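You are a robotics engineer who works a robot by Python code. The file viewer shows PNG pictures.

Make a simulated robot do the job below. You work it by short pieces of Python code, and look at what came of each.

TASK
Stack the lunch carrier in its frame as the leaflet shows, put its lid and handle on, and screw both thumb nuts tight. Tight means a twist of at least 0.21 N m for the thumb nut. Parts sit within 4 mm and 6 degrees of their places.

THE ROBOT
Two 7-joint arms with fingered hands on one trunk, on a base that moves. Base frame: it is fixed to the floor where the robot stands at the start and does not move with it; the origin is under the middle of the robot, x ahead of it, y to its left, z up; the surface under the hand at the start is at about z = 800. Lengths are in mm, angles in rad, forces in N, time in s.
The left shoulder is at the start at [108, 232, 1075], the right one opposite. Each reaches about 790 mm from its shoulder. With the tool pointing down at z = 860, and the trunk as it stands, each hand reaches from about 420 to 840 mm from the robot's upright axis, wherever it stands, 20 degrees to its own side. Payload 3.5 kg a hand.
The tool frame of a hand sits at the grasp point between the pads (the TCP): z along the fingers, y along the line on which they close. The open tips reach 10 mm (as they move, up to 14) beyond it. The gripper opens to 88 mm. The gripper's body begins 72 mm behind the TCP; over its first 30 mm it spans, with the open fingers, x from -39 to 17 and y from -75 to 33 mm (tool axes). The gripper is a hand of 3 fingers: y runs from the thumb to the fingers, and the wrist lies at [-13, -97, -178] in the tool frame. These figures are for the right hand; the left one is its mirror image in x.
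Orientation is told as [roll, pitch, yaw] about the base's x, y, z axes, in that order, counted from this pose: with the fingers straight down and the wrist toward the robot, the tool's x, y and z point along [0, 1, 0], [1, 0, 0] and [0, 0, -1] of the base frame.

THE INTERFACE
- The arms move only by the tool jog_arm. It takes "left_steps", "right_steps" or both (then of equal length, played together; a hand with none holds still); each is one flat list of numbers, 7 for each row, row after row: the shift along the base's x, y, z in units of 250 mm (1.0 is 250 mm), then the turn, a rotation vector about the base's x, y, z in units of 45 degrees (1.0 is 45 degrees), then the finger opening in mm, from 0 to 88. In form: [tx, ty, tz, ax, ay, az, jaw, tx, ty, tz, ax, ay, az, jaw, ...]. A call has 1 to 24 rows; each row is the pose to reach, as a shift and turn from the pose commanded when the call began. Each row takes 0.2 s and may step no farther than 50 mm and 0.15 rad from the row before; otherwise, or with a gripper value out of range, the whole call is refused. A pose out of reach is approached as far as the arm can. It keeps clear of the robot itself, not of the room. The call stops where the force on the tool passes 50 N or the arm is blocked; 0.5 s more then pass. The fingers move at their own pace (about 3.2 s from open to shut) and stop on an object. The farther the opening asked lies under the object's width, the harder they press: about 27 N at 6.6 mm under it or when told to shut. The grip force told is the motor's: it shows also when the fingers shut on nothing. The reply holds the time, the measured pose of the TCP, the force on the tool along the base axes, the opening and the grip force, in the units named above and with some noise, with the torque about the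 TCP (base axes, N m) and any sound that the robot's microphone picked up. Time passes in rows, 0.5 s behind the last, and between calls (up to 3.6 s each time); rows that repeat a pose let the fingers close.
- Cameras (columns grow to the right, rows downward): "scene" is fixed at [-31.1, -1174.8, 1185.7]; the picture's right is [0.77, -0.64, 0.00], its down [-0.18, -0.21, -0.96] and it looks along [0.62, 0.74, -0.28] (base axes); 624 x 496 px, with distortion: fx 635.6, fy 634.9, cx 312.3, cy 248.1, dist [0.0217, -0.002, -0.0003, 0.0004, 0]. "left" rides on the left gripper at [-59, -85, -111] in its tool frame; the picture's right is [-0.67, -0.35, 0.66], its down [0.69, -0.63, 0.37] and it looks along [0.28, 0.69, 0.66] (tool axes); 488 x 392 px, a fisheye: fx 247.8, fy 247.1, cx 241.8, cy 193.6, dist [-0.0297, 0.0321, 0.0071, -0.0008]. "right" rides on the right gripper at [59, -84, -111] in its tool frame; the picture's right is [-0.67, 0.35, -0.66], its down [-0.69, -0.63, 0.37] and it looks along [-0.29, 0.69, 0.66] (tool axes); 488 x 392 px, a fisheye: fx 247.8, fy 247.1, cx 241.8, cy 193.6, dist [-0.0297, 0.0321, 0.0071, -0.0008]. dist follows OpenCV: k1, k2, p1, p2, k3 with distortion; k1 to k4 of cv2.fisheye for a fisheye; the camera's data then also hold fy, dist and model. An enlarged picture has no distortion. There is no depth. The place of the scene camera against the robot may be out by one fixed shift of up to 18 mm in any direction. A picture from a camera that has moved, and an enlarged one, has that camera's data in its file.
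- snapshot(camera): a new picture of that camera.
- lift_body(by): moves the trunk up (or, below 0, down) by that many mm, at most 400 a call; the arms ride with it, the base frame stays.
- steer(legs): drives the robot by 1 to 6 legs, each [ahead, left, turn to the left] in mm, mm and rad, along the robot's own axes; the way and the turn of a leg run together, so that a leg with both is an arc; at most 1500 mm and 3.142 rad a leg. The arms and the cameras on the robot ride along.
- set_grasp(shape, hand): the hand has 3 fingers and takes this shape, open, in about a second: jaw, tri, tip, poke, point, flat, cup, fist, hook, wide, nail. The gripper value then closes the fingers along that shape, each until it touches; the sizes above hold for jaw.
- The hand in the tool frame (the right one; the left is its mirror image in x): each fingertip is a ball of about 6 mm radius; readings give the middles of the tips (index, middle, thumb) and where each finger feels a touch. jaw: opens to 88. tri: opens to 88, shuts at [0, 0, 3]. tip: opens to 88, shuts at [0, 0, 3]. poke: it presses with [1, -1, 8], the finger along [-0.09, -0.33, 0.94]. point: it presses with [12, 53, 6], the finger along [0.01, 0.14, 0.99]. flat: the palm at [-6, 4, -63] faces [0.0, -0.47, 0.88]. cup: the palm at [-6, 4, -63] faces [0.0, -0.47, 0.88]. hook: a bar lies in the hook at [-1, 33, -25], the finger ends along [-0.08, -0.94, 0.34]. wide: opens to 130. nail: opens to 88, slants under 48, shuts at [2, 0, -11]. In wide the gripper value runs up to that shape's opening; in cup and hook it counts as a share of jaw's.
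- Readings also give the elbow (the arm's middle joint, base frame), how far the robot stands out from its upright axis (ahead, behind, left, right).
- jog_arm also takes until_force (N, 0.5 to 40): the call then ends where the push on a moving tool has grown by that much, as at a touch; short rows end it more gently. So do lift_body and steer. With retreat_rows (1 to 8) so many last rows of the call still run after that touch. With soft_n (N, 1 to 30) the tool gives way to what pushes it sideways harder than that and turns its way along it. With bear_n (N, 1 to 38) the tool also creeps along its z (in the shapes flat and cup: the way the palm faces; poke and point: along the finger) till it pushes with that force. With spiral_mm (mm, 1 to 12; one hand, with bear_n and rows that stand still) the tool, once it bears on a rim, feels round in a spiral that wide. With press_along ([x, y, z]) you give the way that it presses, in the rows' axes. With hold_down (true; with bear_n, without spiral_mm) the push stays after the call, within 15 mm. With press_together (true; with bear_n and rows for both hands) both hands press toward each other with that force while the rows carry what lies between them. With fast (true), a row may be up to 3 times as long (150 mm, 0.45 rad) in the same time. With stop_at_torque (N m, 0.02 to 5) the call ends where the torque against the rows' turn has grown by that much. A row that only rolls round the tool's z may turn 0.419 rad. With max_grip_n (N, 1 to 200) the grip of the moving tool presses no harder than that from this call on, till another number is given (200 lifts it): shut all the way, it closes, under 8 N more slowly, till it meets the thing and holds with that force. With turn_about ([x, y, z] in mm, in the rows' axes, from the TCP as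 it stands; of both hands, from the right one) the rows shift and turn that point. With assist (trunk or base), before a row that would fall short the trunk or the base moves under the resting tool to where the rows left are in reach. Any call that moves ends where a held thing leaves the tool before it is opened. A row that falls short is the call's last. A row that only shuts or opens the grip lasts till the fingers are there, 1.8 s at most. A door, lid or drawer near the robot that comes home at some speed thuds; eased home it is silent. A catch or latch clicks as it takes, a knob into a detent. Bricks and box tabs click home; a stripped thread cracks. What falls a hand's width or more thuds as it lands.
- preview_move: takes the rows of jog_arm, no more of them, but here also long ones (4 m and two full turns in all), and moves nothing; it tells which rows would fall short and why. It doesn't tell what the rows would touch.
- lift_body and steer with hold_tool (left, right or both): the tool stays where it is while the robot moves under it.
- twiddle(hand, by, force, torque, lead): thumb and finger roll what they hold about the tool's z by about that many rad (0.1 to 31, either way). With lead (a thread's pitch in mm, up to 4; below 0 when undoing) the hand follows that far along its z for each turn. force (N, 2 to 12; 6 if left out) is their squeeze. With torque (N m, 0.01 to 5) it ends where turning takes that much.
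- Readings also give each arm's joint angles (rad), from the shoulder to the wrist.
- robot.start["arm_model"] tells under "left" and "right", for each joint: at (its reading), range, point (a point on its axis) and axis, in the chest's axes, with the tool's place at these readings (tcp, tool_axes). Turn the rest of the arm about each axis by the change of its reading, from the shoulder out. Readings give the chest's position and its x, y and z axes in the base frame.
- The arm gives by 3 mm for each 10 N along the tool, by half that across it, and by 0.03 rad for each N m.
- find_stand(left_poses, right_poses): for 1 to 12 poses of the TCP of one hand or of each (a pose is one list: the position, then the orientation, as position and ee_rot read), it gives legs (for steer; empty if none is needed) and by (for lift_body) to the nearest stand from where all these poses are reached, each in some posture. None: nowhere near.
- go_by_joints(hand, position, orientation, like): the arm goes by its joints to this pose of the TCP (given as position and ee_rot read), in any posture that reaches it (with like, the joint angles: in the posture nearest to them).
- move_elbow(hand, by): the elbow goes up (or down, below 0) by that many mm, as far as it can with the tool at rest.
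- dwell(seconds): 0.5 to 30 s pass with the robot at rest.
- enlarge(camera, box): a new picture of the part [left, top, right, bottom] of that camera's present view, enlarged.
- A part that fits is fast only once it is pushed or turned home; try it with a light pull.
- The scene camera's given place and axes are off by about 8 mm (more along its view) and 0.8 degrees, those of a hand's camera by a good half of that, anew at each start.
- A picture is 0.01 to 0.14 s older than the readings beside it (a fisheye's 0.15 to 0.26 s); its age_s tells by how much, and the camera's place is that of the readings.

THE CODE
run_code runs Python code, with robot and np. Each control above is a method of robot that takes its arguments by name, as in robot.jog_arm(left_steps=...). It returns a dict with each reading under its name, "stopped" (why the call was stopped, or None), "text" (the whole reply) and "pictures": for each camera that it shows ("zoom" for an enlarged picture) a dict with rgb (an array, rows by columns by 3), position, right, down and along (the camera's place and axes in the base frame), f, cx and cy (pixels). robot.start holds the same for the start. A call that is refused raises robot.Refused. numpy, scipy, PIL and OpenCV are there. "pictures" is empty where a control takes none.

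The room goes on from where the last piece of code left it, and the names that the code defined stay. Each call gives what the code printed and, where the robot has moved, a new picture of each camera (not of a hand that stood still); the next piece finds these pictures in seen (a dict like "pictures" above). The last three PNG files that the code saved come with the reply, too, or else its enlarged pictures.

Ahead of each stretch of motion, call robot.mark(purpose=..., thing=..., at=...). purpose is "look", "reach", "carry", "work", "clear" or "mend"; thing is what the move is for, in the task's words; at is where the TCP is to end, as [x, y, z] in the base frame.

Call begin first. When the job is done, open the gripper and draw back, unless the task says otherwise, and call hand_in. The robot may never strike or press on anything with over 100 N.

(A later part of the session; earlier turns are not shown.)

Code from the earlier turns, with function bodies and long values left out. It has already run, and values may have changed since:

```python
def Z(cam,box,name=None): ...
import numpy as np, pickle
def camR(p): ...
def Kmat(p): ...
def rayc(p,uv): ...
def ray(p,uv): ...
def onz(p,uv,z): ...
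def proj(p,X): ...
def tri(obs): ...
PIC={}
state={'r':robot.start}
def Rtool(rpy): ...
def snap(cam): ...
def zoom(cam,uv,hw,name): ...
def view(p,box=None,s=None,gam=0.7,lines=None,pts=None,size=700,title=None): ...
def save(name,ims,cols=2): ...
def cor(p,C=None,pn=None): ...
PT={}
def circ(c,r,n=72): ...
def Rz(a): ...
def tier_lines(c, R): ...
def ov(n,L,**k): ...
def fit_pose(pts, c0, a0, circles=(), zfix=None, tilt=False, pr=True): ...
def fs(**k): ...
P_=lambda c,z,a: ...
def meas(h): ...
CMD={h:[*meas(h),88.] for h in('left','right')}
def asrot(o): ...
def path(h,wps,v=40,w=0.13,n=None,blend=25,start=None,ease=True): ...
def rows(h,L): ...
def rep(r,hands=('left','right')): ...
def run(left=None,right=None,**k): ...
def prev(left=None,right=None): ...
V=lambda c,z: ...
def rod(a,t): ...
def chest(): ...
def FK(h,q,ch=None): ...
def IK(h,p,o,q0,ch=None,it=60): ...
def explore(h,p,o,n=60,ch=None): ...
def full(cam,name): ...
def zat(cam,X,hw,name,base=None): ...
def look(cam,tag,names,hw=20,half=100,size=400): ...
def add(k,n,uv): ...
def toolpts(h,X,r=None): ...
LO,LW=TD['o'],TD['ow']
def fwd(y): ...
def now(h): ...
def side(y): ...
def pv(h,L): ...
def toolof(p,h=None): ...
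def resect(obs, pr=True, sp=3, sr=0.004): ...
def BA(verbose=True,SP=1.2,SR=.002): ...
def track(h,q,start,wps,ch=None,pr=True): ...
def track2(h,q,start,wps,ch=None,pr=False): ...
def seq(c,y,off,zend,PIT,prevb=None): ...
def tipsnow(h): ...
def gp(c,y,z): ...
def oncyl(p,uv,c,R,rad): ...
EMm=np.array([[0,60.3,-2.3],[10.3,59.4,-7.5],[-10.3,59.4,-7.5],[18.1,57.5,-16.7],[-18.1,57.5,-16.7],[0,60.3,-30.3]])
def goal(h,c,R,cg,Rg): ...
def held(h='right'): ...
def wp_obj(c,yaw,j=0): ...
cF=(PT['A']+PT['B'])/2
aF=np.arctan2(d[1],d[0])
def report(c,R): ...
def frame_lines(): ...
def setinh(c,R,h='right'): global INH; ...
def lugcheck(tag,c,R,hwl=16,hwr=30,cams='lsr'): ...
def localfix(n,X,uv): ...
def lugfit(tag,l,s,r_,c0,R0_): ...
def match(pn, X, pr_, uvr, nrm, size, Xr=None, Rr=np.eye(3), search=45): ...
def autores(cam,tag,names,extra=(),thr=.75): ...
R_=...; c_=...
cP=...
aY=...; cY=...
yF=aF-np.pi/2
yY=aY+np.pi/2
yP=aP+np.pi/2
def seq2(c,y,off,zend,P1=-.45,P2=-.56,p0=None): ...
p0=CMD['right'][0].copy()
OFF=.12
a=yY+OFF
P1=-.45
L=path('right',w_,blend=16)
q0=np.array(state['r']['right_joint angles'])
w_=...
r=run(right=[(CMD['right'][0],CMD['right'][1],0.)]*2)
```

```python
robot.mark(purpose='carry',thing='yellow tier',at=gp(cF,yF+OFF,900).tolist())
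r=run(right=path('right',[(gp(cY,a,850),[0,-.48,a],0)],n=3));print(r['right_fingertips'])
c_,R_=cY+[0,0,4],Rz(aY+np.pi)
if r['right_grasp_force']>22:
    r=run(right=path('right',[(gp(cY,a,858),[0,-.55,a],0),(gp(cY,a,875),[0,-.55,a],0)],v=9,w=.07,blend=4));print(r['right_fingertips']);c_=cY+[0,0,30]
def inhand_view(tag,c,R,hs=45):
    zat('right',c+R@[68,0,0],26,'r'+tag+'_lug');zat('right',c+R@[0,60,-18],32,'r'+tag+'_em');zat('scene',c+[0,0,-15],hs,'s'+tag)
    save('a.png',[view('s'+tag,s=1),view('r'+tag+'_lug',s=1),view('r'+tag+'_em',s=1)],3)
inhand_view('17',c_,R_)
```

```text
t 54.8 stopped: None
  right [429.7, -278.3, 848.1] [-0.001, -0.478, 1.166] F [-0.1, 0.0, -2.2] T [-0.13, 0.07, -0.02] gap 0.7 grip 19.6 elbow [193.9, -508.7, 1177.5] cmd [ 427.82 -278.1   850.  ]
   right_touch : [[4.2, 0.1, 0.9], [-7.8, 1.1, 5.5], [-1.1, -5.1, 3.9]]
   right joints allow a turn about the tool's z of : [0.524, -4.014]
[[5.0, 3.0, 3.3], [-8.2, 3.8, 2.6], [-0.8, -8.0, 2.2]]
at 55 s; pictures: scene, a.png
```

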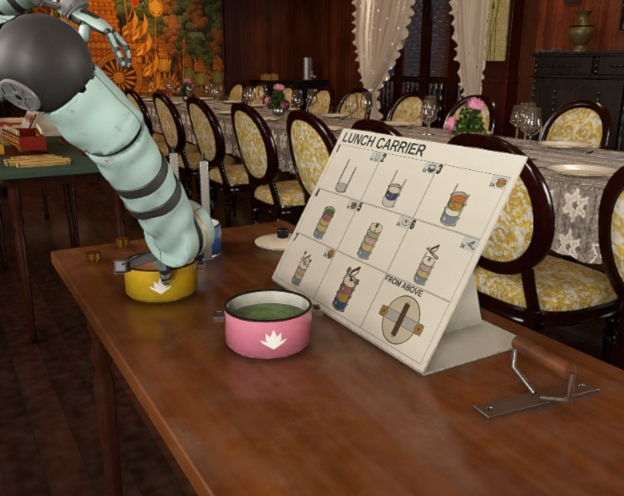

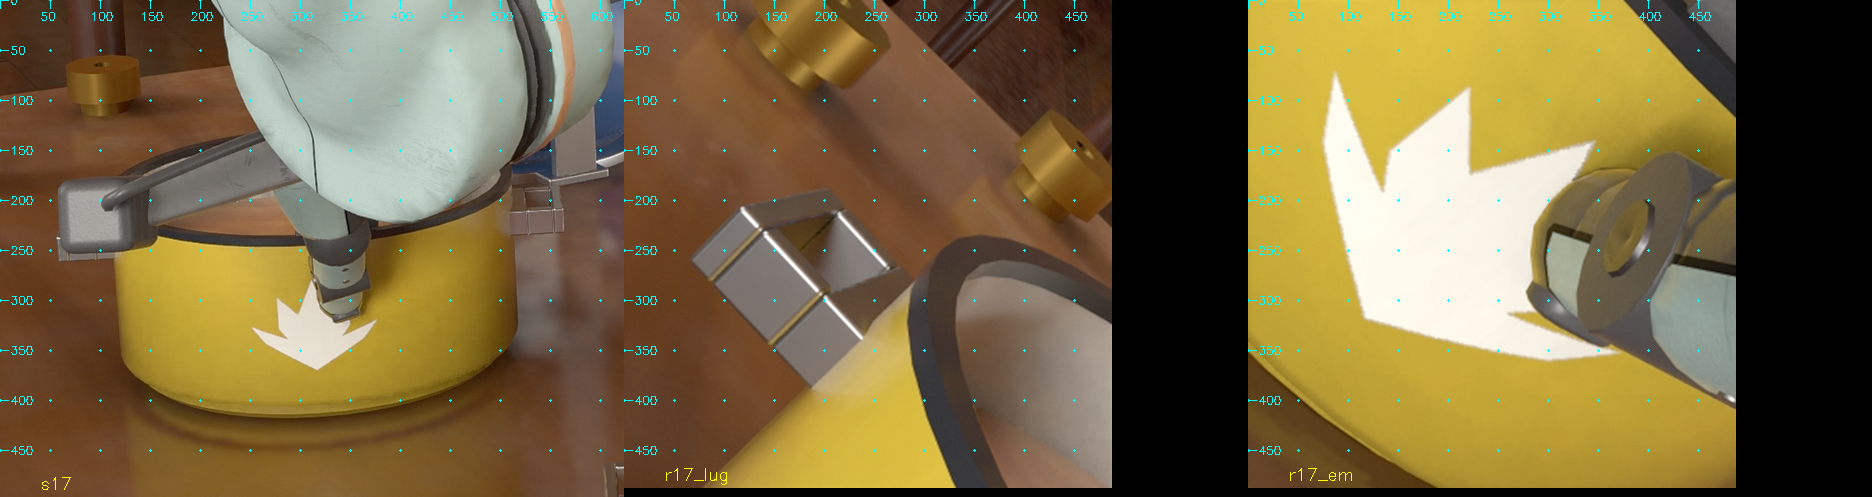

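```python
r=run(right=path('right',[(gp(cY,a,857),[0,-.58,a],0),(gp(cY,a,868),[0,-.58,a],0)],v=8,w=.06,blend=4));print(r['right_fingertips']);c_=cY+[0,0,22]
inhand_view('18',c_,R_)
```

```text
t 56.3 stopped: None
  right [429.4, -276.9, 866.9] [0.005, -0.582, 1.165] F [0.0, 0.8, -3.0] T [-0.19, 0.06, -0.03] gap 0.0 grip 27.1 elbow [185.3, -513.3, 1174.7] cmd [ 427.82 -278.1   868.  ]
   right_touch : [[5.4, 6.5, -10.0], [-9.5, 2.6, 2.6], [-1.0, -4.0, 3.6]]
   right joints allow a turn about the tool's z of : [0.698, -4.014]
[[5.0, 3.4, 3.2], [-9.1, 5.0, 3.4], [-0.9, -6.9, 2.2]]
at 56 s; pictures: scene, right, a.png
```

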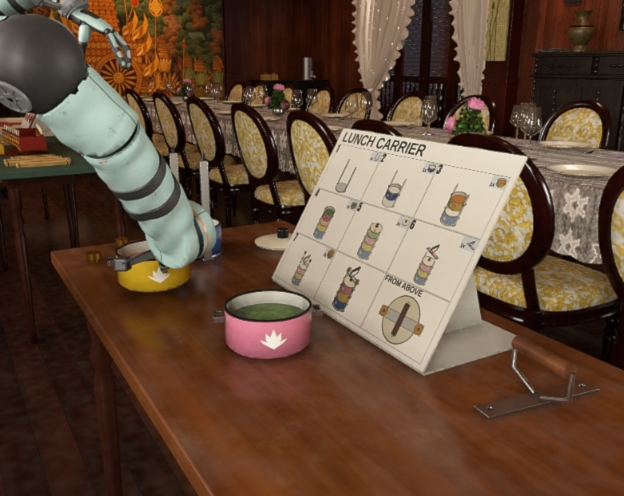

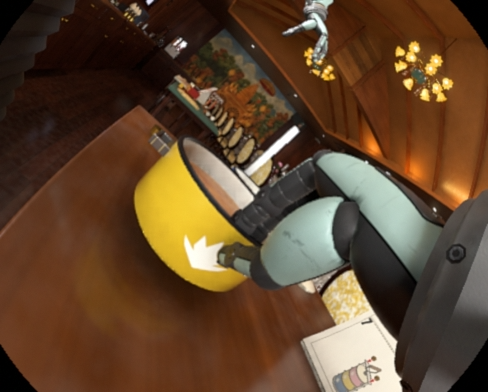

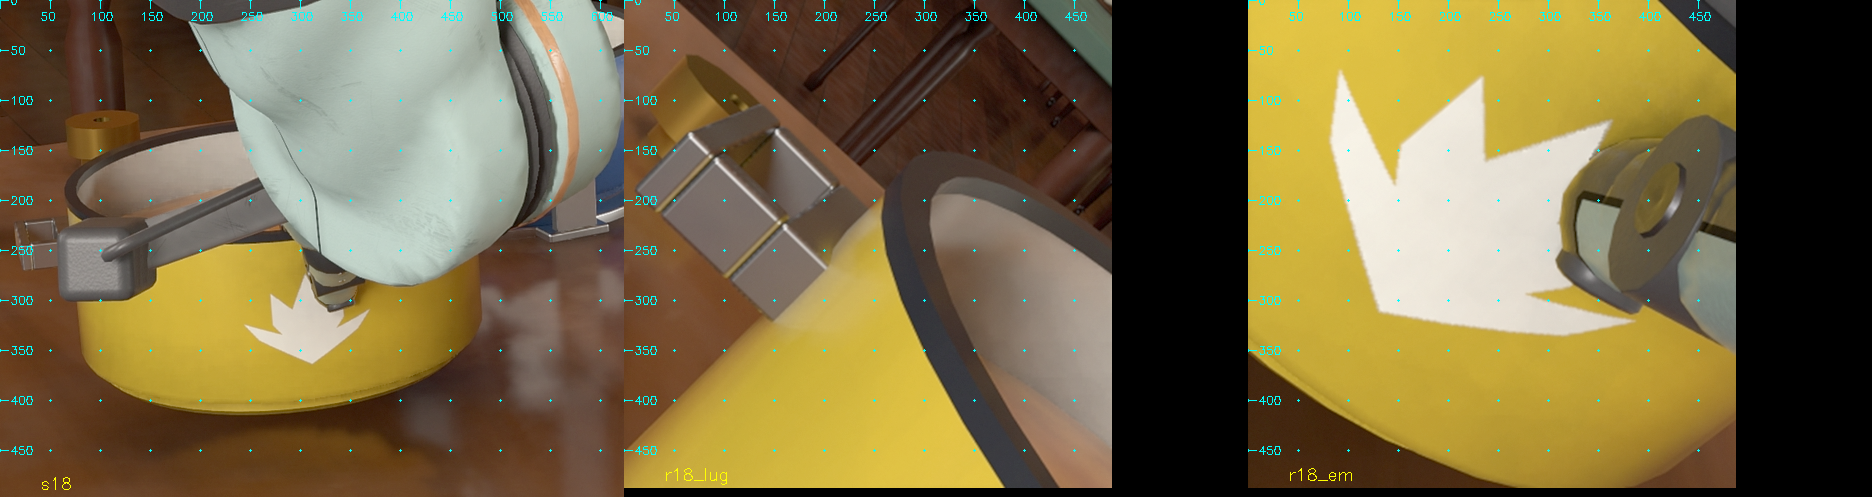

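```python
ob=[('r18_lug',(LO,LW,0),(65,133)),('r18_lug',(LO,-LW,0),(143,104))]+[('r18_em',EMm[i],uv) for i,uv in((3,(92,68)),(1,(234,75)),(0,(365,121)),(4,(389,321)),(5,(132,311)))]+[('s18',EMm[i],uv) for i,uv in((3,(244,325)),(1,(271,293)),(4,(370,309)),(5,(312,363)))]
c_,R_,a_=fit_pose(ob,c_,aY+np.pi,tilt=True);setinh(c_,R_)
REF=[(n,np.array(m,float),np.array(uv,float),c_.copy(),R_.copy()) for n,m,uv in ob if n[0]=='r']
print(wp_obj(V(cF,1075),aF)[0],wp_obj(V(cF,1075),aF)[1].as_euler('xyz'))
w_=[wp_obj([c_[0]+8,c_[1],970],a_),wp_obj([500,-190,1085],.8*a_+.2*aF),wp_obj([570,-100,1100],.3*a_+.7*aF),wp_obj(V(cF,1095),aF),wp_obj(V(cF,1072),aF)]
L=path('right',w_,v=36,w=.11);print(len(L));print(track2('right',np.array(state['r']['right_joint angles']),CMD['right'],w_+[wp_obj(V(cF,900),aF)],pr=True)[1]);print(pv('right',w_+[wp_obj(V(cF,900),aF)]))
```

```text
fit [ 443.14 -215.8   869.19] yaw,tilts [161.07   4.52  -1.17] rms 0.64 max 1.32
[ 552.19  -46.39 1079.04] [-0.01 -0.5  -0.15]
19
   [ 1.42  1.67 -1.82  1.89 -0.02  0.74  0.92] elbow [ 154.49 -518.11 1243.89] wr [ 379.51 -439.   1083.79]
   [ 1.87  1.77 -1.92  2.09 -0.31  0.36  1.77] elbow [ 129.48 -514.74 1282.81] wr [ 372.57 -386.85 1198.69]
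   [ 2.54  0.99 -2.48  2.28  0.54 -0.94  2.59] elbow [ 237.96 -345.14 1418.91] wr [ 348.65 -177.18 1213.8 ]
   [ 2.55  0.46 -2.35  1.93  1.29 -1.16  2.71] elbow [ 265.6  -186.89 1420.49] wr [ 382.25  -31.63 1208.79]
   [ 2.5   0.43 -2.36  1.93  1.26 -1.19  2.79] elbow [ 276.38 -179.84 1407.93] wr [ 382.26  -31.6  1185.79]
   [ 1.95  0.33 -2.25  1.76  1.04 -1.56  3.  ] elbow [ 357.91 -192.62 1250.46] wr [ 382.27  -31.6  1013.79]
m0.00(j7@5) ez1201 sv0.10
every row is in reach
at 56 s; pictures: scene
```

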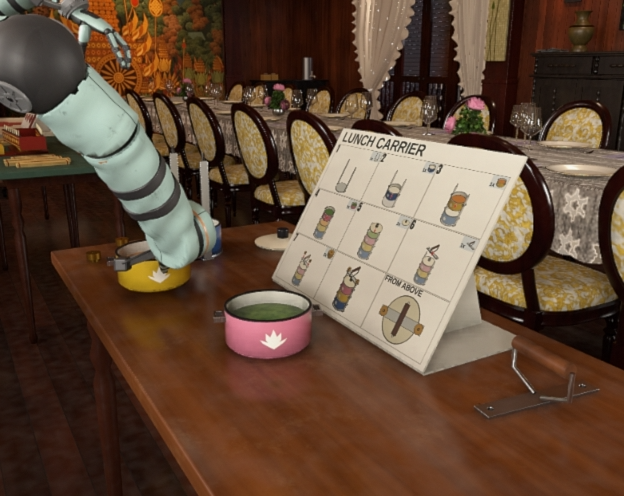

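```python
q0=np.array(state['r']['right_joint angles']);mix=lambda f:(1-f)*a_+f*aF
best=[]
for f0 in(0,.2,.45):
  for f1 in(.1,.4,.75):
    for f2 in(.4,.7,.95):
      if not f0<=f1<=f2: continue
      for xy in([520,-225],[560,-230]):
        w_=[wp_obj([c_[0]+15,c_[1],905],mix(f0*.3)),wp_obj([(xy[0]+490)/2,-225,975],mix(f0)),wp_obj([*xy,1075],mix(f1)),wp_obj([595,-120,1092],mix(f2)),wp_obj(V(cF,1088),aF),wp_obj(V(cF,1072),aF)]
        qq,tx,m=track2('right',q0,CMD['right'],w_+[wp_obj(V(cF,900),aF)]);best.append((m,f0,f1,f2,xy,tx,qq))
for b_ in sorted(best,key=lambda t:-t[0])[:6]: print(b_[1:])
```

```text
(0.45, 0.75, 0.95, [560, -230], 'm0.18(j4@3) ez1021 sv0.07', array([ 1.03,  0.49, -1.18,  1.77,  0.49, -1.9 ,  2.14]))
(0.2, 0.75, 0.95, [560, -230], 'm0.16(j4@3) ez1072 sv0.07', array([ 1.22,  0.54, -1.4 ,  1.77,  0.65, -1.92,  2.36]))
(0, 0.75, 0.95, [560, -230], 'm0.15(j4@3) ez1132 sv0.09', array([ 1.45,  0.55, -1.67,  1.77,  0.81, -1.87,  2.59]))
(0.2, 0.4, 0.4, [560, -230], 'm0.09(j7@6) ez1193 sv0.12', array([ 1.84,  0.41, -2.12,  1.76,  1.  , -1.66,  2.91]))
(0.2, 0.4, 0.95, [560, -230], 'm0.08(j7@6) ez1193 sv0.12', array([ 1.85,  0.4 , -2.14,  1.76,  1.  , -1.65,  2.93]))
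(0.2, 0.4, 0.7, [560, -230], 'm0.07(j7@6) ez1193 sv0.12', array([ 1.86,  0.4 , -2.15,  1.76,  1.  , -1.64,  2.93]))
at 56 s; pictures: none, as the robot has not moved
```

```python
f0,f1,f2,xy=.2,.75,.95,[562,-228]
w_=[wp_obj([c_[0]+15,c_[1],905],mix(f0*.3)),wp_obj([(xy[0]+490)/2,-225,978],mix(f0)),wp_obj([*xy,1082],mix(f1)),wp_obj([598,-120,1096],mix(f2)),wp_obj(V(cF,1092),aF),wp_obj(V(cF,1072),aF)]
print(pv('right',w_+[wp_obj(V(cF,900),aF)]))
L=path('right',w_,v=32,w=.085,blend=20);print(len(L))
r=run(right=L[:24]);print(r['right_joint angles'])
def auto_inhand(tag,c,R):
    # hand-camera features of the held tier, matched from REF
    zat('right',c+R@[68,0,0],26,'r'+tag+'_lug');zat('right',c+R@[0,60,-18],32,'r'+tag+'_em');ob=[]
    for n,m,uv,cr,Rr in REF:
        n2='r'+tag+n[n.index('_'):];pn=dict(PIC[n2]);pr_=PIC[n]
        for k in('position','right','down','along'): pn[k]=pr_[k]
        d=ray(pr_,uv)[0];X=pr_['position']+d*150
        u,sc=match(pn,X,pr_,uv,d,1.8 if 'lug' in n else 2.5,search=60);print('%.2f'%sc,u-proj(pn,X)[0],end='; ')
        if sc>(.9 if 'em' in n else .8): ob.append((n2,m,u))
    print();return ob
c_,R_=held()
autores('left','l19',['A','n1','n2','knob','Lbl','Ltl'],thr=.93);autores('right','r19',['A','knob','tB1','Lbl','Ltl'],thr=.9)
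ob=auto_inhand('19',c_,R_)
lugcheck('19',c_,R_)
```

```text
every row is in reach
22
t 62.1 stopped: None
  right [551.8, -45.8, 1074.3] [-0.008, -0.497, -0.148] F [-0.6, 0.3, -2.8] T [0.07, 0.23, 0.01] gap 0.0 grip 26.8 elbow [355.6, -318.8, 1173.3] cmd [ 552.19  -46.39 1076.04]
   right_touch : [[5.2, 1.8, 0.0], [-9.5, 1.1, 2.3], [1.2, -4.0, 2.9]]
   right joints allow a turn about the tool's z of : [0.349, -5.585]
[1.499, 0.672, -1.192, 1.967, 1.143, -2.176, 2.349]
A 0.98 [-1.32 -2.48]; n1 0.98 [-6.21 -4.42]; n2 1.00 [-8.04 -2.87]; knob 1.00 [-0.18 -1.54]; Lbl 0.98 [-1.31 -0.03]; Ltl 1.00 [0.16 2.88]; 
shift(base) [-1.5   1.23  1.21] rot deg [ 0.01 -0.02  0.04] res 0.14943677474593642
A 0.98 [13.84  0.14]; knob 0.71 [-19.07  24.91]; tB1 0.97 [8.04 0.96]; Lbl 0.97 [5.72 0.52]; Ltl 0.00 [0. 0.]; 
shift(base) [-0.24  1.03 -1.11] rot deg [ 0.   -0.08 -0.  ] res 0.10956242658355109
0.54 [-25.9  -22.76]; 0.00 [0. 0.]; 0.99 [  3.33 -20.23]; 1.00 [ -2.29 -14.41]; 0.98 [-6.08 -7.15]; 0.86 [-1.86  1.61]; 0.99 [ -5.22 -13.17]; 
l19 [[271.0, 248.5], [153.3, 271.3], [382.3, 398.7]]
s19 [[282.8, 231.5], [366.4, 226.9], [323.6, 453.1]]
r19 [[231.3, 186.8], [289.9, 142.7], [-37.5, 562.0]]
at 62 s; pictures: scene, right, a.png
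```

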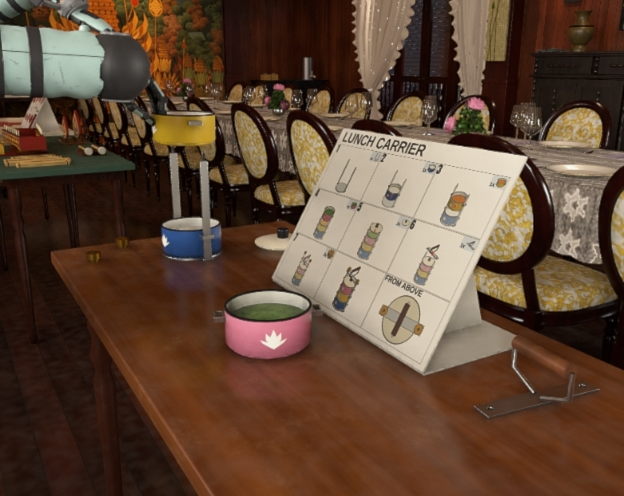

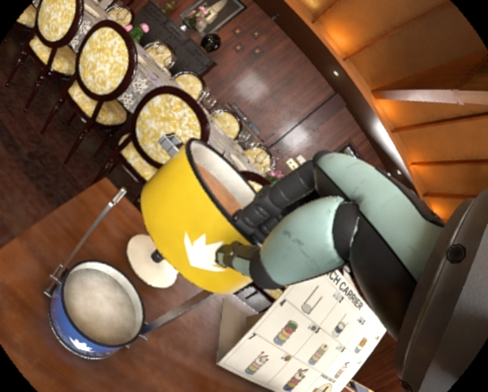

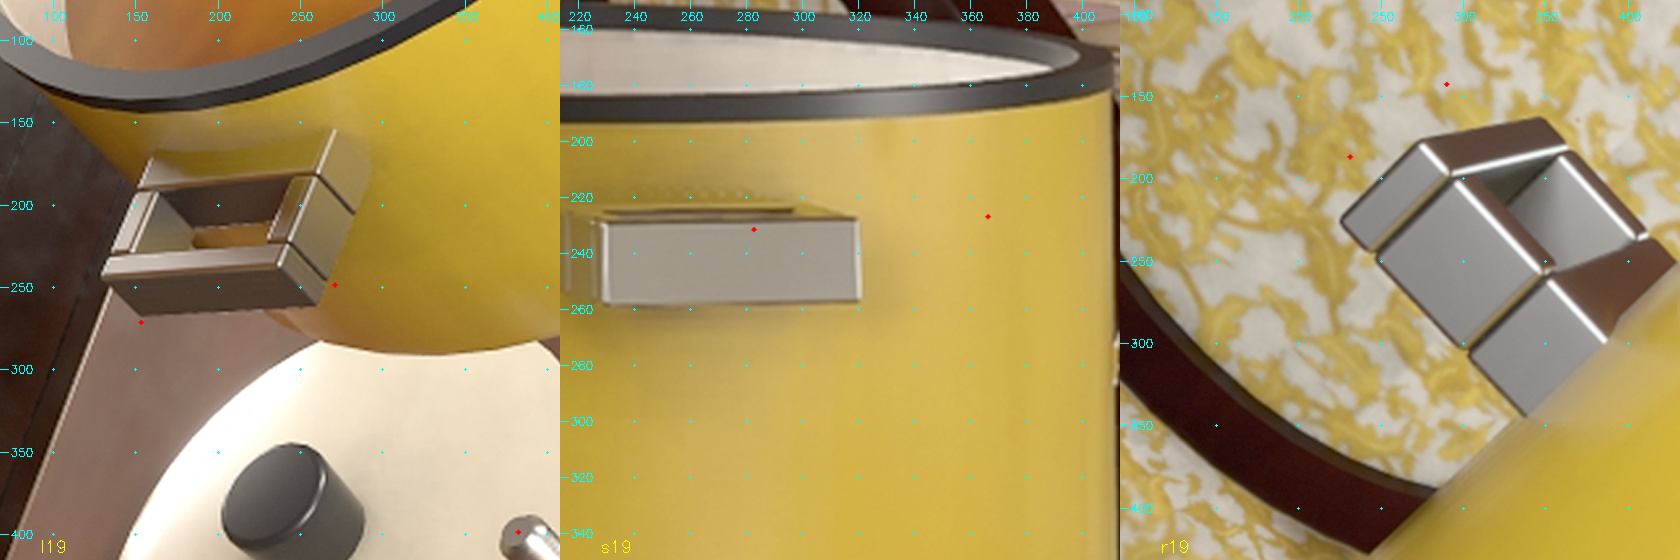

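```python
ob2=[o_ for o_ in ob]+[('l19',(LO,LW,0),(236.6,236.6)),('l19',(LO,-LW,0),(129.8,242.7)),('s19',(-LO,LW,0),(229.6,229.3)),('s19',(-LO,-LW,0),(320.4,227.5)),('r19',(LO,LW,0),(273.3,177.3)),('r19',(LO,-LW,0),(346.7,162.8))]
c_,R_,a_=fit_pose(ob2,c_,aF,tilt=True);report(c_,R_)
def studs_scene():
    zoom('scene',(188,160),35,'s_now')
    for k,uv in(('A',(203.2,147)),('B',(414.5,198))):
        X=PT[k]-[0,0,17];uvr=proj(cor('s_top'),X)[0]
        u,sc=match(cor('s_now'),X,cor('s_top'),uvr,np.array([0,1.,0]),9,search=25);print(k,'%.2f'%sc,(u-uvr)/3.6,'mm')
studs_scene()
setinh(c_,R_);print(wp_obj(V(cF,1060),aF)[0],wp_obj(V(cF,1060),aF)[1].as_euler('xyz'))
save('a.png',view('s_now',size=300))
```

```text
fit [ 611.3   -48.55 1073.33] yaw,tilts [77.    0.28  0.32] rms 0.14 max 0.32
A slot - stud (along, across, up) [-3.86 -5.15 54.29]
B slot - stud (along, across, up) [-2.24 14.62 53.82]
A 1.00 [-0.09  0.01] mm
B 0.99 [0.01 0.01] mm
[ 557.42  -52.31 1062.37] [-0.02 -0.51  0.  ]
at 62 s; pictures: a.png
```

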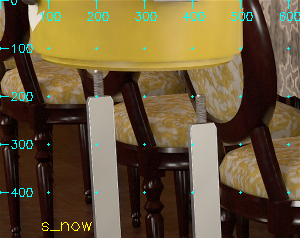

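```python
r=run(right=path('right',[wp_obj(V(cF,1064),aF),wp_obj(V(cF,1027),aF)],v=10,w=.05,blend=4))
autores('left','l20',['n1','n2','knob','Ltl','A'],thr=.95);autores('right','r20',['A','tB1','Lbl','Ltl'],thr=.9)
lugcheck('20',*held())
```

```text
t 64.3 stopped: None
  right [557.0, -51.5, 1027.6] [-0.019, -0.503, 0.004] F [-0.8, 1.0, -3.9] T [0.04, 0.2, 0.04] gap 0.0 grip 26.6 elbow [341.3, -343.9, 1156.4] cmd [ 557.42  -52.31 1029.37]
   right_touch : [[4.7, 1.1, 0.9], [-10.7, 0.8, 1.6], [0.2, -3.8, 2.3]]
   right joints allow a turn about the tool's z of : [0.698, -1.222]
n1 0.98 [-5.8  -4.39]; n2 0.99 [-7.87 -2.8 ]; knob 0.95 [ 0.22 -1.18]; Ltl 0.99 [0.86 3.71]; A 0.71 [25.91 38.73]; 
shift(base) [-1.61  1.38  1.33] rot deg [-0.01 -0.03  0.03] res 0.11058636085755326
A 0.91 [-18.15   8.75]; tB1 0.97 [-13.58  13.91]; Lbl 1.00 [-6.99 12.04]; Ltl 1.00 [-3.08  6.82]; 
shift(base) [ 1.9  -0.49  1.31] rot deg [-0.01  0.   -0.02] res 0.06670759523255221
l20 [[274.3, 252.9], [160.5, 267.1], [260.3, 267.7]]
s20 [[284.3, 233.5], [367.0, 227.0], [316.9, 282.8]]
r20 [[220.6, 173.7], [299.4, 155.2], [216.1, 301.4]]
at 64 s; pictures: scene, right, a.png
```

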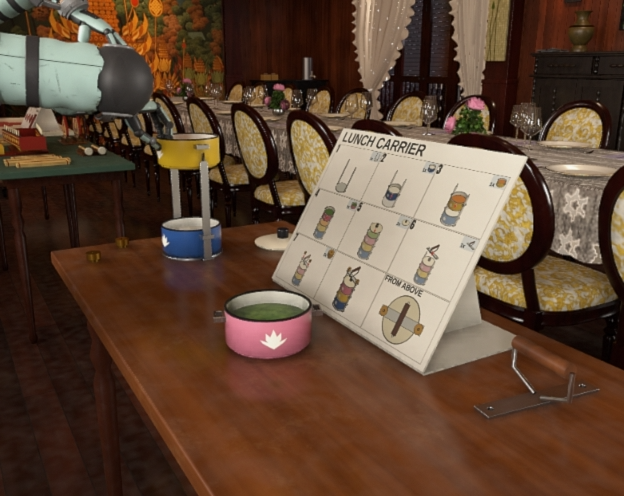

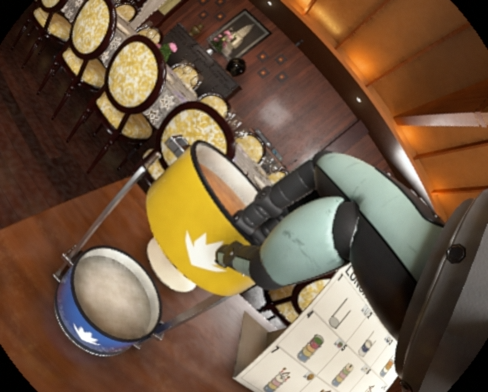

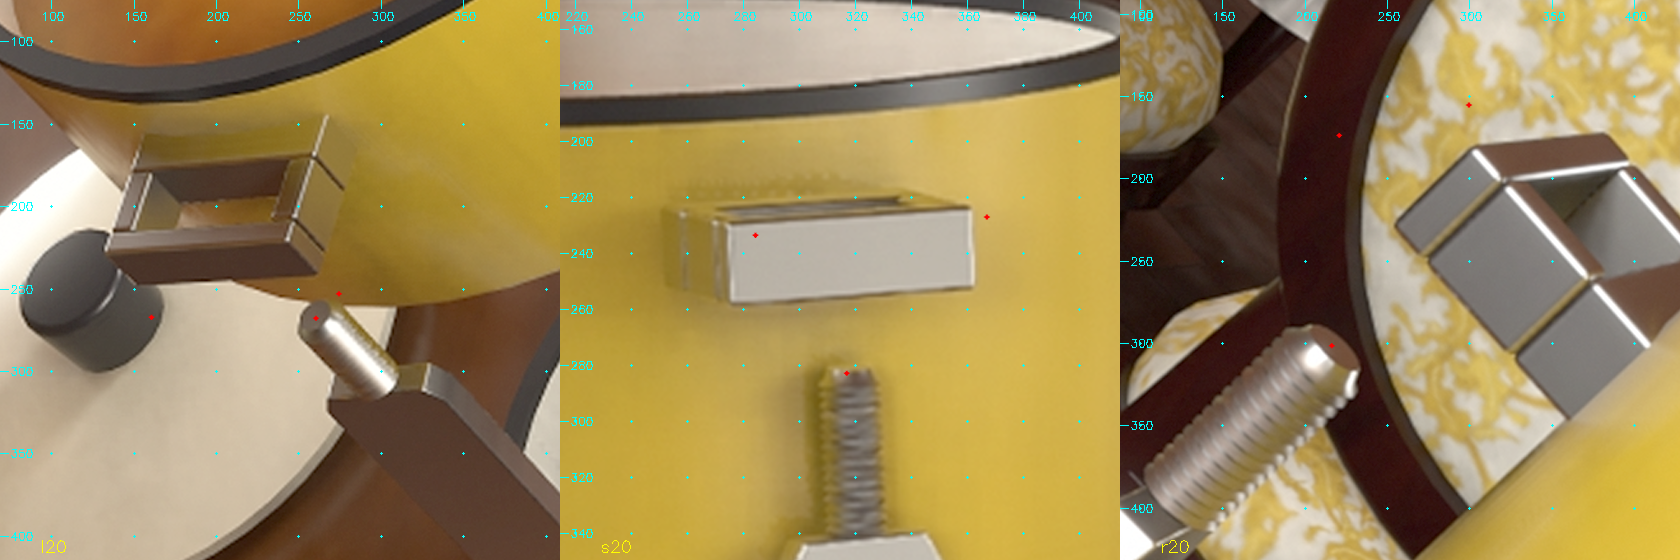

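```python
c_,R_=lugfit('20',[(243.9,221.4),(132.8,225.7),None],[(274.6,229.6),(361.4,223.6),None],[(302.4,181),(382.5,172.5),None],*held())
setinh(c_,R_)
r=run(right=path('right',[wp_obj(V(cF,1024),aF)],n=5))
autores('left','l21',['n1','n2','knob','Ltl'],thr=.95);autores('right','r21',['A','tB1','Lbl','Ltl'],thr=.88)
lugcheck('21',*held())
```

```text
dc [-0.3  -5.86  3.08] drot [ 0.82 -0.91 -4.01] res 0.2645254198615419
A slot - stud (along, across, up) [-6.02 -5.03 11.9 ]
B slot - stud (along, across, up) [-5.5   4.47  9.73]
t 65.6 stopped: None
  right [558.4, -50.5, 1022.4] [-0.035, -0.487, 0.079] F [0.1, -0.1, -2.9] T [-0.01, 0.22, 0.04] gap 0.0 grip 26.7 elbow [338.4, -353.5, 1157.3] cmd [ 557.9   -50.54 1024.25]
   right_touch : [[4.8, 1.6, 0.4], [-11.5, -0.2, 1.6], [0.6, -4.7, 3.1]]
   right joints allow a turn about the tool's z of : [0.873, -1.222]
n1 0.98 [-5.96 -5.08]; n2 0.99 [-7.77 -3.36]; knob 1.00 [ 0.09 -1.93]; Ltl 0.99 [0.25 2.72]; 
shift(base) [-1.75  1.19  1.25] rot deg [ 0.03 -0.05  0.04] res 0.13352437950703688
A 0.58 [12.09 39.37]; tB1 0.96 [-5.15 20.59]; Ltl 1.00 [-6.91  2.81]; 
shift(base) [0.91 1.04 1.03] rot deg [ 0.19 -0.29 -0.21] res 0.042244491051008026
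l21 [[273.4, 254.4], [159.8, 268.2], [251.9, 261.0]]
s21 [[277.5, 230.8], [360.0, 224.1], [309.5, 268.7]]
r21 [[222.1, 164.8], [303.3, 155.7], [232.7, 280.6]]
at 66 s; pictures: scene, right, a.png
```

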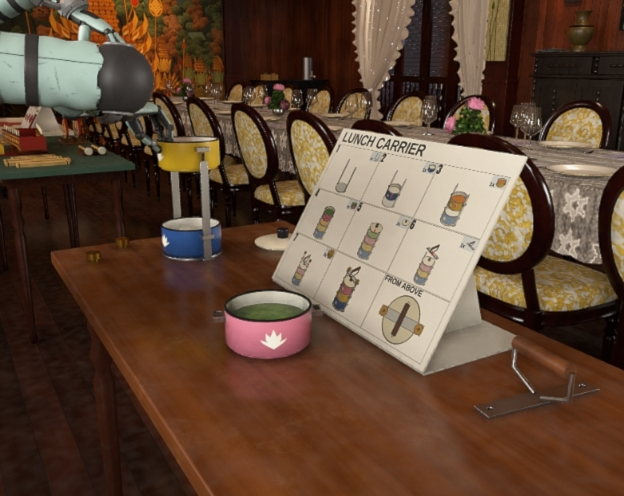

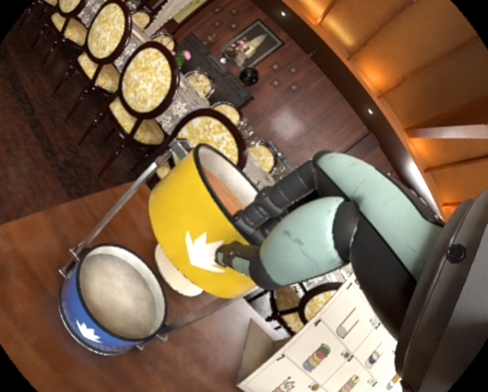

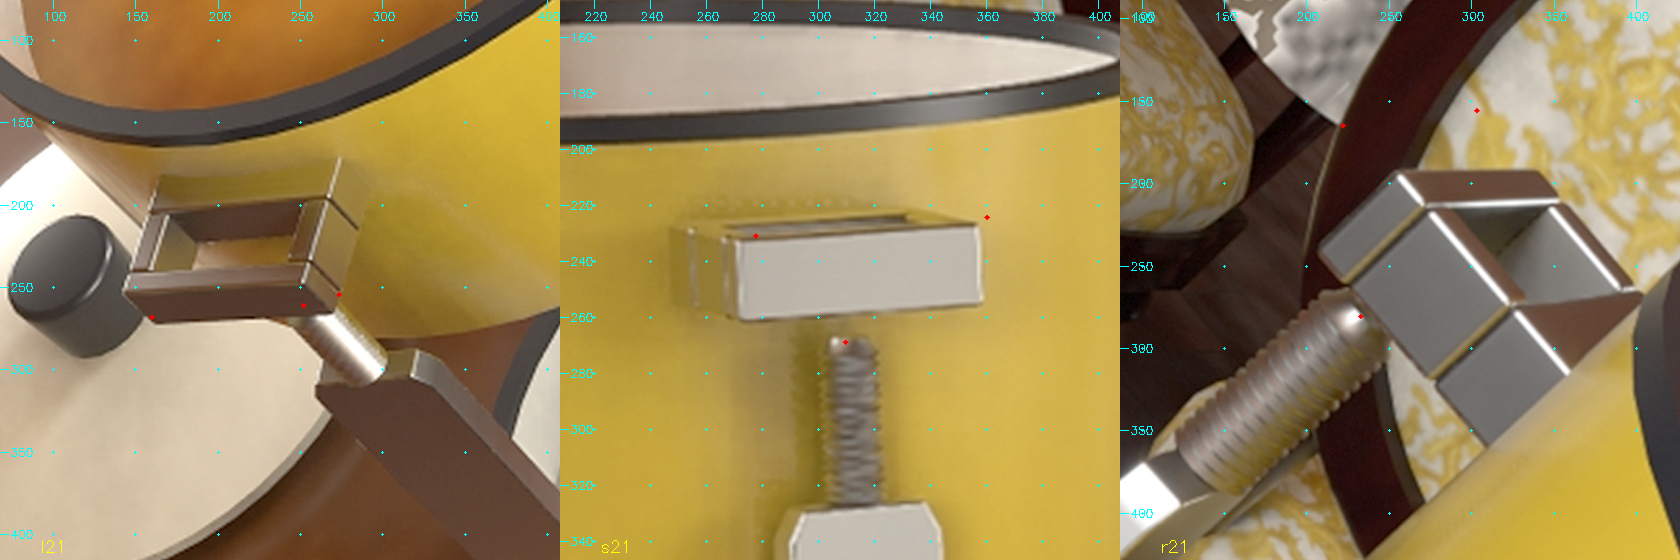

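```python
autores('right','r21x',['tB1','Ltl'],[('r21',PT['A'],(241,278))],thr=.88)
c_,R_=lugfit('21',[(249.4,248.8),(142.5,252.4),None],[(271.1,232.5),(357.5,226.8),None],[(255,193.1),(340.6,191.9),None],*held())
studs_scene();save('a.png',view('s_now',size=200))
```

```text
tB1 0.96 [-5.15 20.59]; Ltl 1.00 [-6.91  2.81]; 
shift(base) [ 1.13  1.77 -0.05] rot deg [ 0.04 -0.34 -0.28] res 0.08807863370867608
dc [ 1.29 -3.72 -0.95] drot [-0.74 -0.12 -3.6 ] res 0.5749008265185012
A slot - stud (along, across, up) [-3.92 -5.88  2.92]
B slot - stud (along, across, up) [-3.47  2.66  4.64]
A 0.00 [0. 0.] mm
B 0.70 [0.27 0.11] mm
at 66 s; pictures: a.png
```

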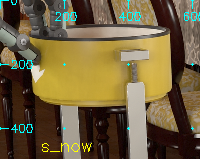

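```python
setinh(c_,R_)
ob_a=auto_inhand('21',c_,R_)
r=run(right=path('right',[wp_obj(V(cF,1023.5),aF)],n=5))
ob_b=auto_inhand('22',*held())
print([np.degrees(np.linalg.norm(rayc(PIC[x[0]],x[2])-rayc(PIC[y[0]],y[2]))).round(2) for x in ob_a for y in ob_b if np.allclose(x[1],y[1])])
autores('left','l22',['n1','n2','knob','Ltl'],thr=.95);autores('right','r22',['A','tB1','Lbl','Ltl'],thr=.88)
lugcheck('22',*held())
```

```text
0.47 [  4.56 -31.91]; 0.00 [0. 0.]; 0.98 [ 15.45 -34.24]; 0.99 [  2.07 -24.48]; 0.99 [ -5.19 -11.95]; 0.74 [4.68 0.05]; 0.99 [ -2.46 -20.88]; 
t 67.0 stopped: None
  right [557.3, -49.8, 1022.5] [-0.017, -0.49, 0.133] F [-0.5, 1.2, -3.0] T [-0.01, 0.23, 0.0] gap 0.0 grip 26.7 elbow [335.9, -366.6, 1160.6] cmd [ 556.79  -50.58 1024.78]
   right_touch : [[4.8, 0.8, 0.2], [-7.7, 0.4, 2.1], [1.0, -3.6, 3.0]]
   right joints allow a turn about the tool's z of : [1.396, -1.222]
0.00 [0. 0.]; 0.56 [30.13 56.89]; 0.98 [ 12.23 -39.01]; 0.99 [  0.13 -28.37]; 0.99 [ -6.91 -14.97]; 0.77 [ 0.7  -2.88]; 0.99 [ -7.03 -26.52]; 
[np.float64(0.19), np.float64(0.14), np.float64(0.11), np.float64(0.23)]
n1 0.99 [-6.04 -4.03]; n2 0.99 [-7.88 -2.43]; knob 0.98 [-0.06 -1.14]; Ltl 1.00 [0.11 3.07]; 
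shift(base) [-1.67  0.98  1.26] rot deg [ 0.02 -0.04  0.04] res 0.08654664927081512
A 0.49 [-23.32  26.54]; tB1 0.96 [1.58 2.08]; Ltl 0.51 [-6.94 14.97]; 
shift(base) [ 0.09  0.26 -0.05] rot deg [ 0.02 -0.    0.01] res 0.0026390643256348767
l22 [[274.6, 256.3], [161.1, 269.9], [251.9, 261.5]]
s22 [[277.5, 232.7], [360.1, 226.0], [309.5, 268.7]]
r22 [[219.4, 163.4], [304.6, 161.5], [235.2, 277.7]]
at 67 s; pictures: scene, right, a.png
```

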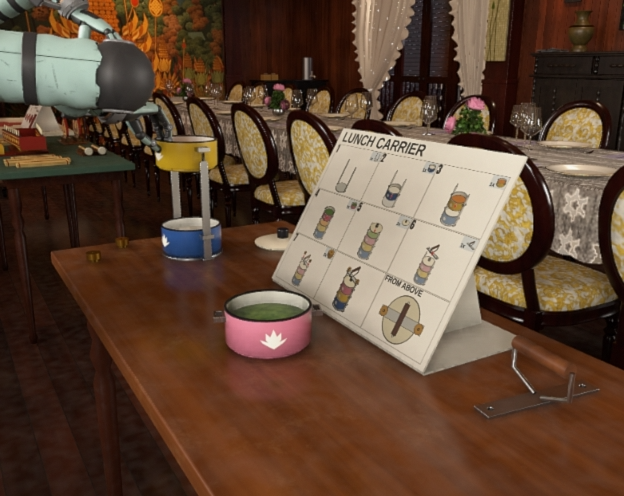

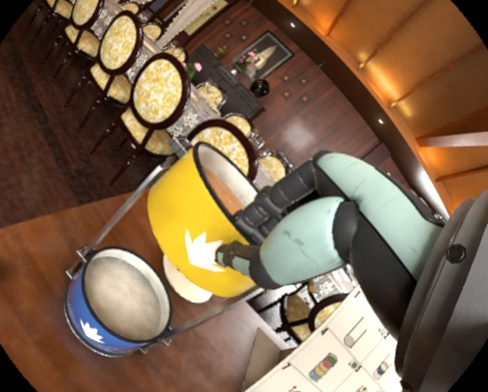

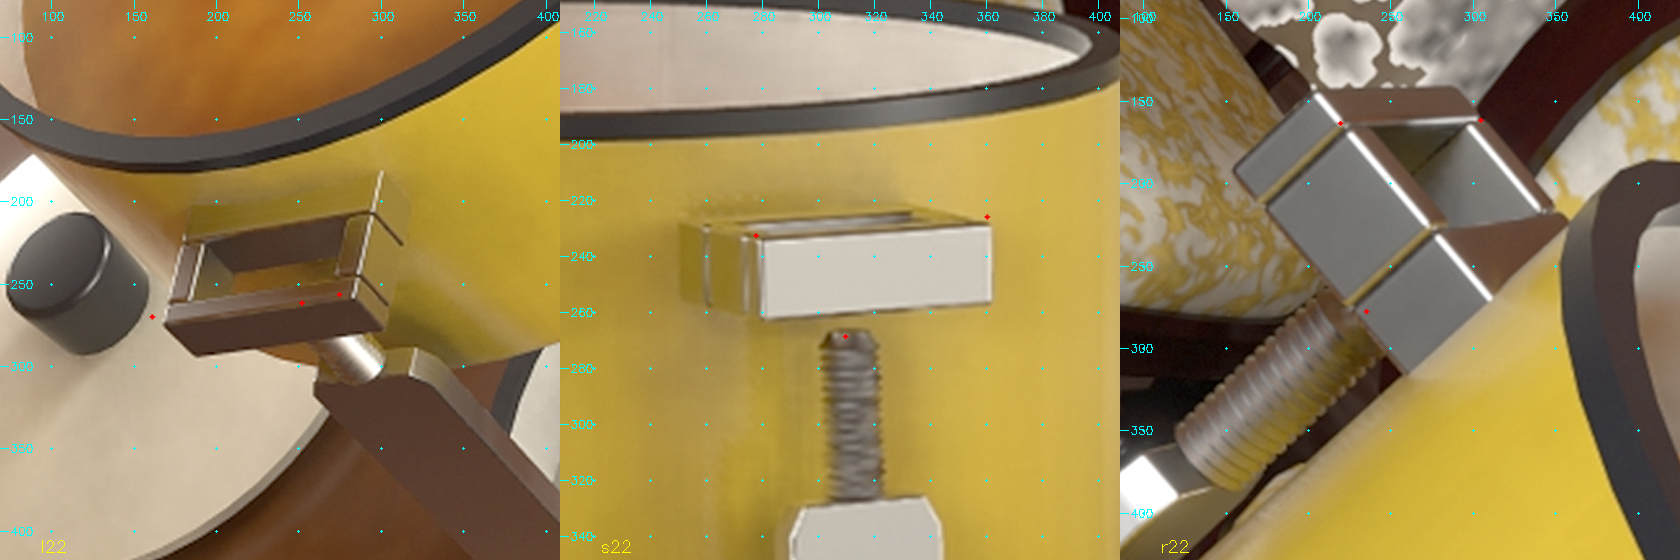

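```python
c_,R_=lugfit('22',[(283.4,260.3),(169.2,274.9),None],[(279.6,233.9),(361.4,228.6),None],[(202.2,143.3),(287.8,141.5),(239,276)],*held())
assert np.linalg.norm((c_-cF)[:2])<2.5
setinh(c_,R_)
r=run(right=path('right',[wp_obj(V(cF,1023),aF)],n=2,ease=False)+path('right',[wp_obj(V(cF,984),aF)],v=4,start=wp_obj(V(cF,1023),aF)),until_force=2.5)
lugcheck('23',*held(),cams='ls')
```

```text
r22 local shift [-0.2   0.44 -0.39]
dc [-0.51  2.02 -0.1 ] drot [0.58 0.38 1.61] res 0.41936197050580404
A slot - stud (along, across, up) [1.93 2.63 4.79]
B slot - stud (along, across, up) [ 2.16 -1.19  3.48]
t 70.0 stopped: None
  right [558.1, -49.5, 983.6] [-0.03, -0.491, 0.115] F [0.4, -0.9, -3.2] T [0.02, 0.19, -0.02] gap 0.0 grip 27.3 elbow [336.1, -358.6, 1136.3] cmd [557.12 -50.93 985.05]
   right_touch : [[5.0, 0.2, 0.1], [-7.5, 0.3, 1.6], [1.1, -4.0, 2.5]]
   right joints allow a turn about the tool's z of : [1.396, -3.491]
l23 [[275.6, 258.8], [165.0, 267.0], [160.6, 164.7]]
s23 [[277.8, 232.0], [359.6, 223.8], [302.7, 120.0]]
at 70 s; pictures: scene, right, a.png
```

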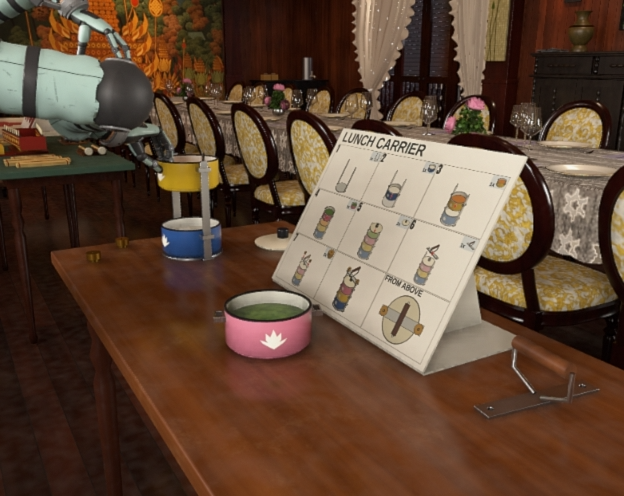

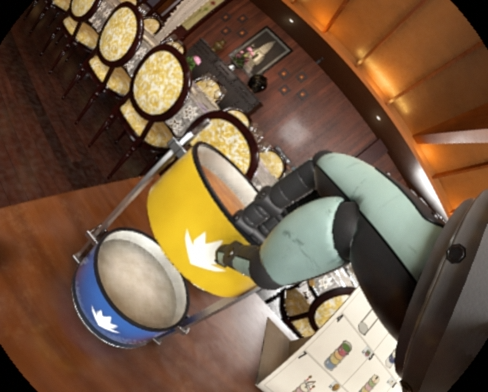

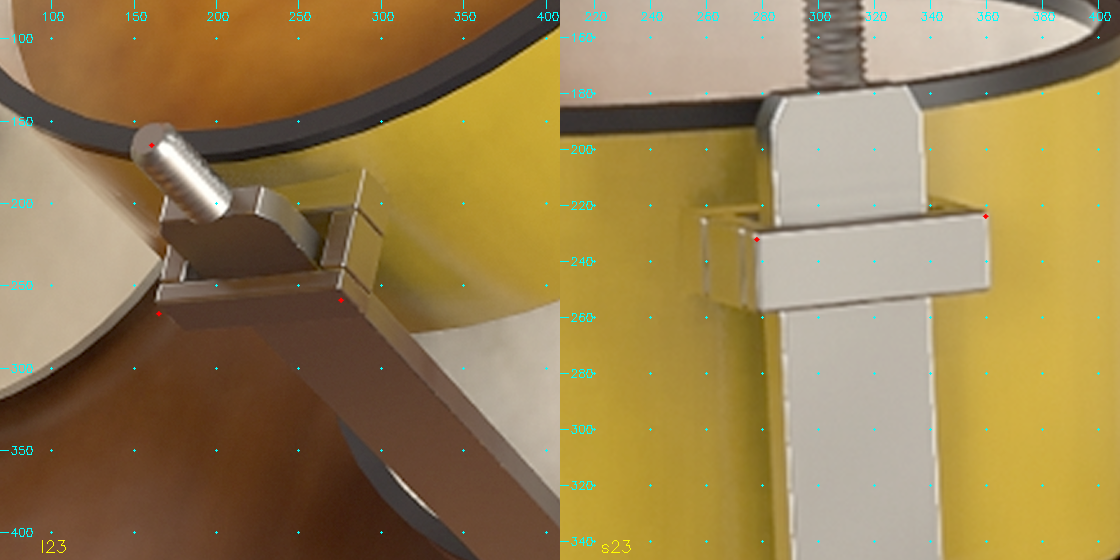

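```python
r=run(right=path('right',[wp_obj(V(cF,897),aF)],v=10),until_force=4)
print(held()[0])
zat('scene',V(cF,865),42,'s24')
save('a.png',view('s24',s=1.3))
```

```text
t 74.2 stopped: stopped in row 11 (right hand): the force on the tool changed by as much as was asked; the commanded pose now lies on the row's line, as far along as the tool got
  right [557.9, -51.0, 901.8] [-0.03, -0.491, 0.115] F [0.3, -0.2, -3.1] T [-0.01, 0.2, 0.0] gap 0.0 grip 27.0 elbow [326.9, -350.8, 1093.8] cmd [557.9 -51.  901.8]
   right_touch : [[5.5, 0.9, -0.4], [-8.1, 0.7, 1.2], [1.2, -3.8, 3.4]]
   right joints allow a turn about the tool's z of : [1.571, -3.665]
   stopped in row 11 (right hand) : the force on the tool changed by as much as was asked; the commanded pose now lies on the row's line, as far along as the tool got
[616.99 -45.73 900.58]
at 74 s; pictures: scene, right, a.png
```

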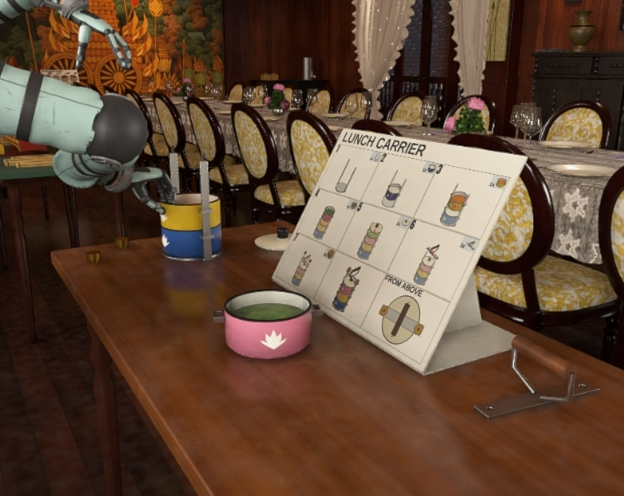

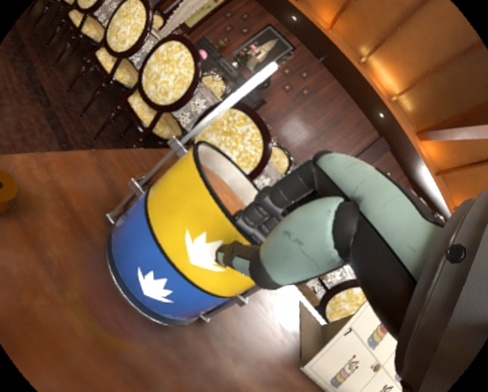

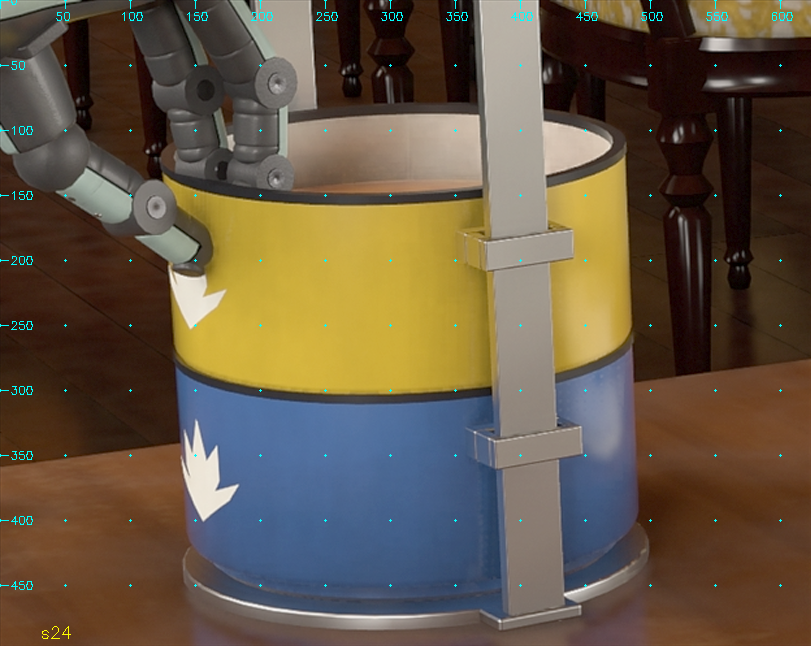

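```python
q0=np.array(state['r']['right_joint angles']);print(q0);p0=CMD['right'][0].copy()
def seqP(a,b,P1=-.4,P2=-.52):
    w=[(p0+[-3,0,52],CMD['right'][1],22)]
    w+=[(gp([540,-280],a/2,950),[0,P1,a/2],22),(gp(cP,a,890),[0,P1,a],22),(gp(cP,a,846),[0,P1,a],22),(gp(cP,a,920),[0,P2,a],0)]
    w+=[(gp([560,-260],.5*a+.5*b,1070),[0,P2,.5*a+.5*b],0)]
    return w+[(gp(cF,b,1090),[0,P2,b],0),(gp(cF,b,952),[0,P2,b],0)]
for base,ofs in((yP-np.pi,(.2,.4,.6,.75)),(yP,(-.6,-.45,-.3,-.15))):
    for of in ofs:
        w_=seqP(base+of,yF+of);qq,tx,m=track2('right',q0,CMD['right'],w_);print('%.0f'%np.degrees(base+of),of,tx,qq,pv('right',w_)[:110])
track2('right',q0,CMD['right'],seqP(yP-np.pi+.6,yF+.6),pr=True)
```

```text
[ 1.24  0.69 -1.45  1.86  0.46 -1.54  2.13]
-109 0.2 m0.00(j6@1) ez926 sv0.16 [ 0.87  0.57 -0.9   1.93  0.38 -1.54  1.61] every row is in reach
-97 0.4 m0.00(j6@1) ez929 sv0.15 [ 0.83  0.69 -0.84  1.95  0.43 -1.22  1.35] every row is in reach
-86 0.6 fail@2 [ 0.82  0.86 -0.88  2.07  1.35 -2.86  3.  ] every row is in reach
-77 0.75 fail@4 [ 0.49  0.96 -0.54  1.92  1.16 -2.86  3.  ] every row is in reach
26 -0.6 fail@6 [-1.15  2.57  1.29  2.18  1.07 -1.61  2.45] every row is in reach
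34 -0.45 fail@6 [-1.15  2.57  1.31  2.17  1.02 -1.51  2.37] every row is in reach
43 -0.3 m0.17(j4@6) ez1057 sv0.05 [ 1.21  0.35 -1.19  1.64  0.82 -2.32  2.48] every row is in reach
51 -0.15 m0.20(j4@6) ez1086 sv0.04 [ 1.35  0.51 -1.41  1.77  0.86 -2.09  2.5 ] every row is in reach
   [ 1.3   0.74 -1.39  1.94  0.6  -1.6   2.09] elbow [ 333.55 -354.55 1119.78] wr [ 387.45  -77.71 1065.1 ]
   [ 0.88  0.81 -0.92  2.1   1.33 -2.84  2.93] elbow [ 267.53 -406.83 1040.65] wr [ 371.49 -141.34 1075.91]
at 74 s; pictures: scene
```

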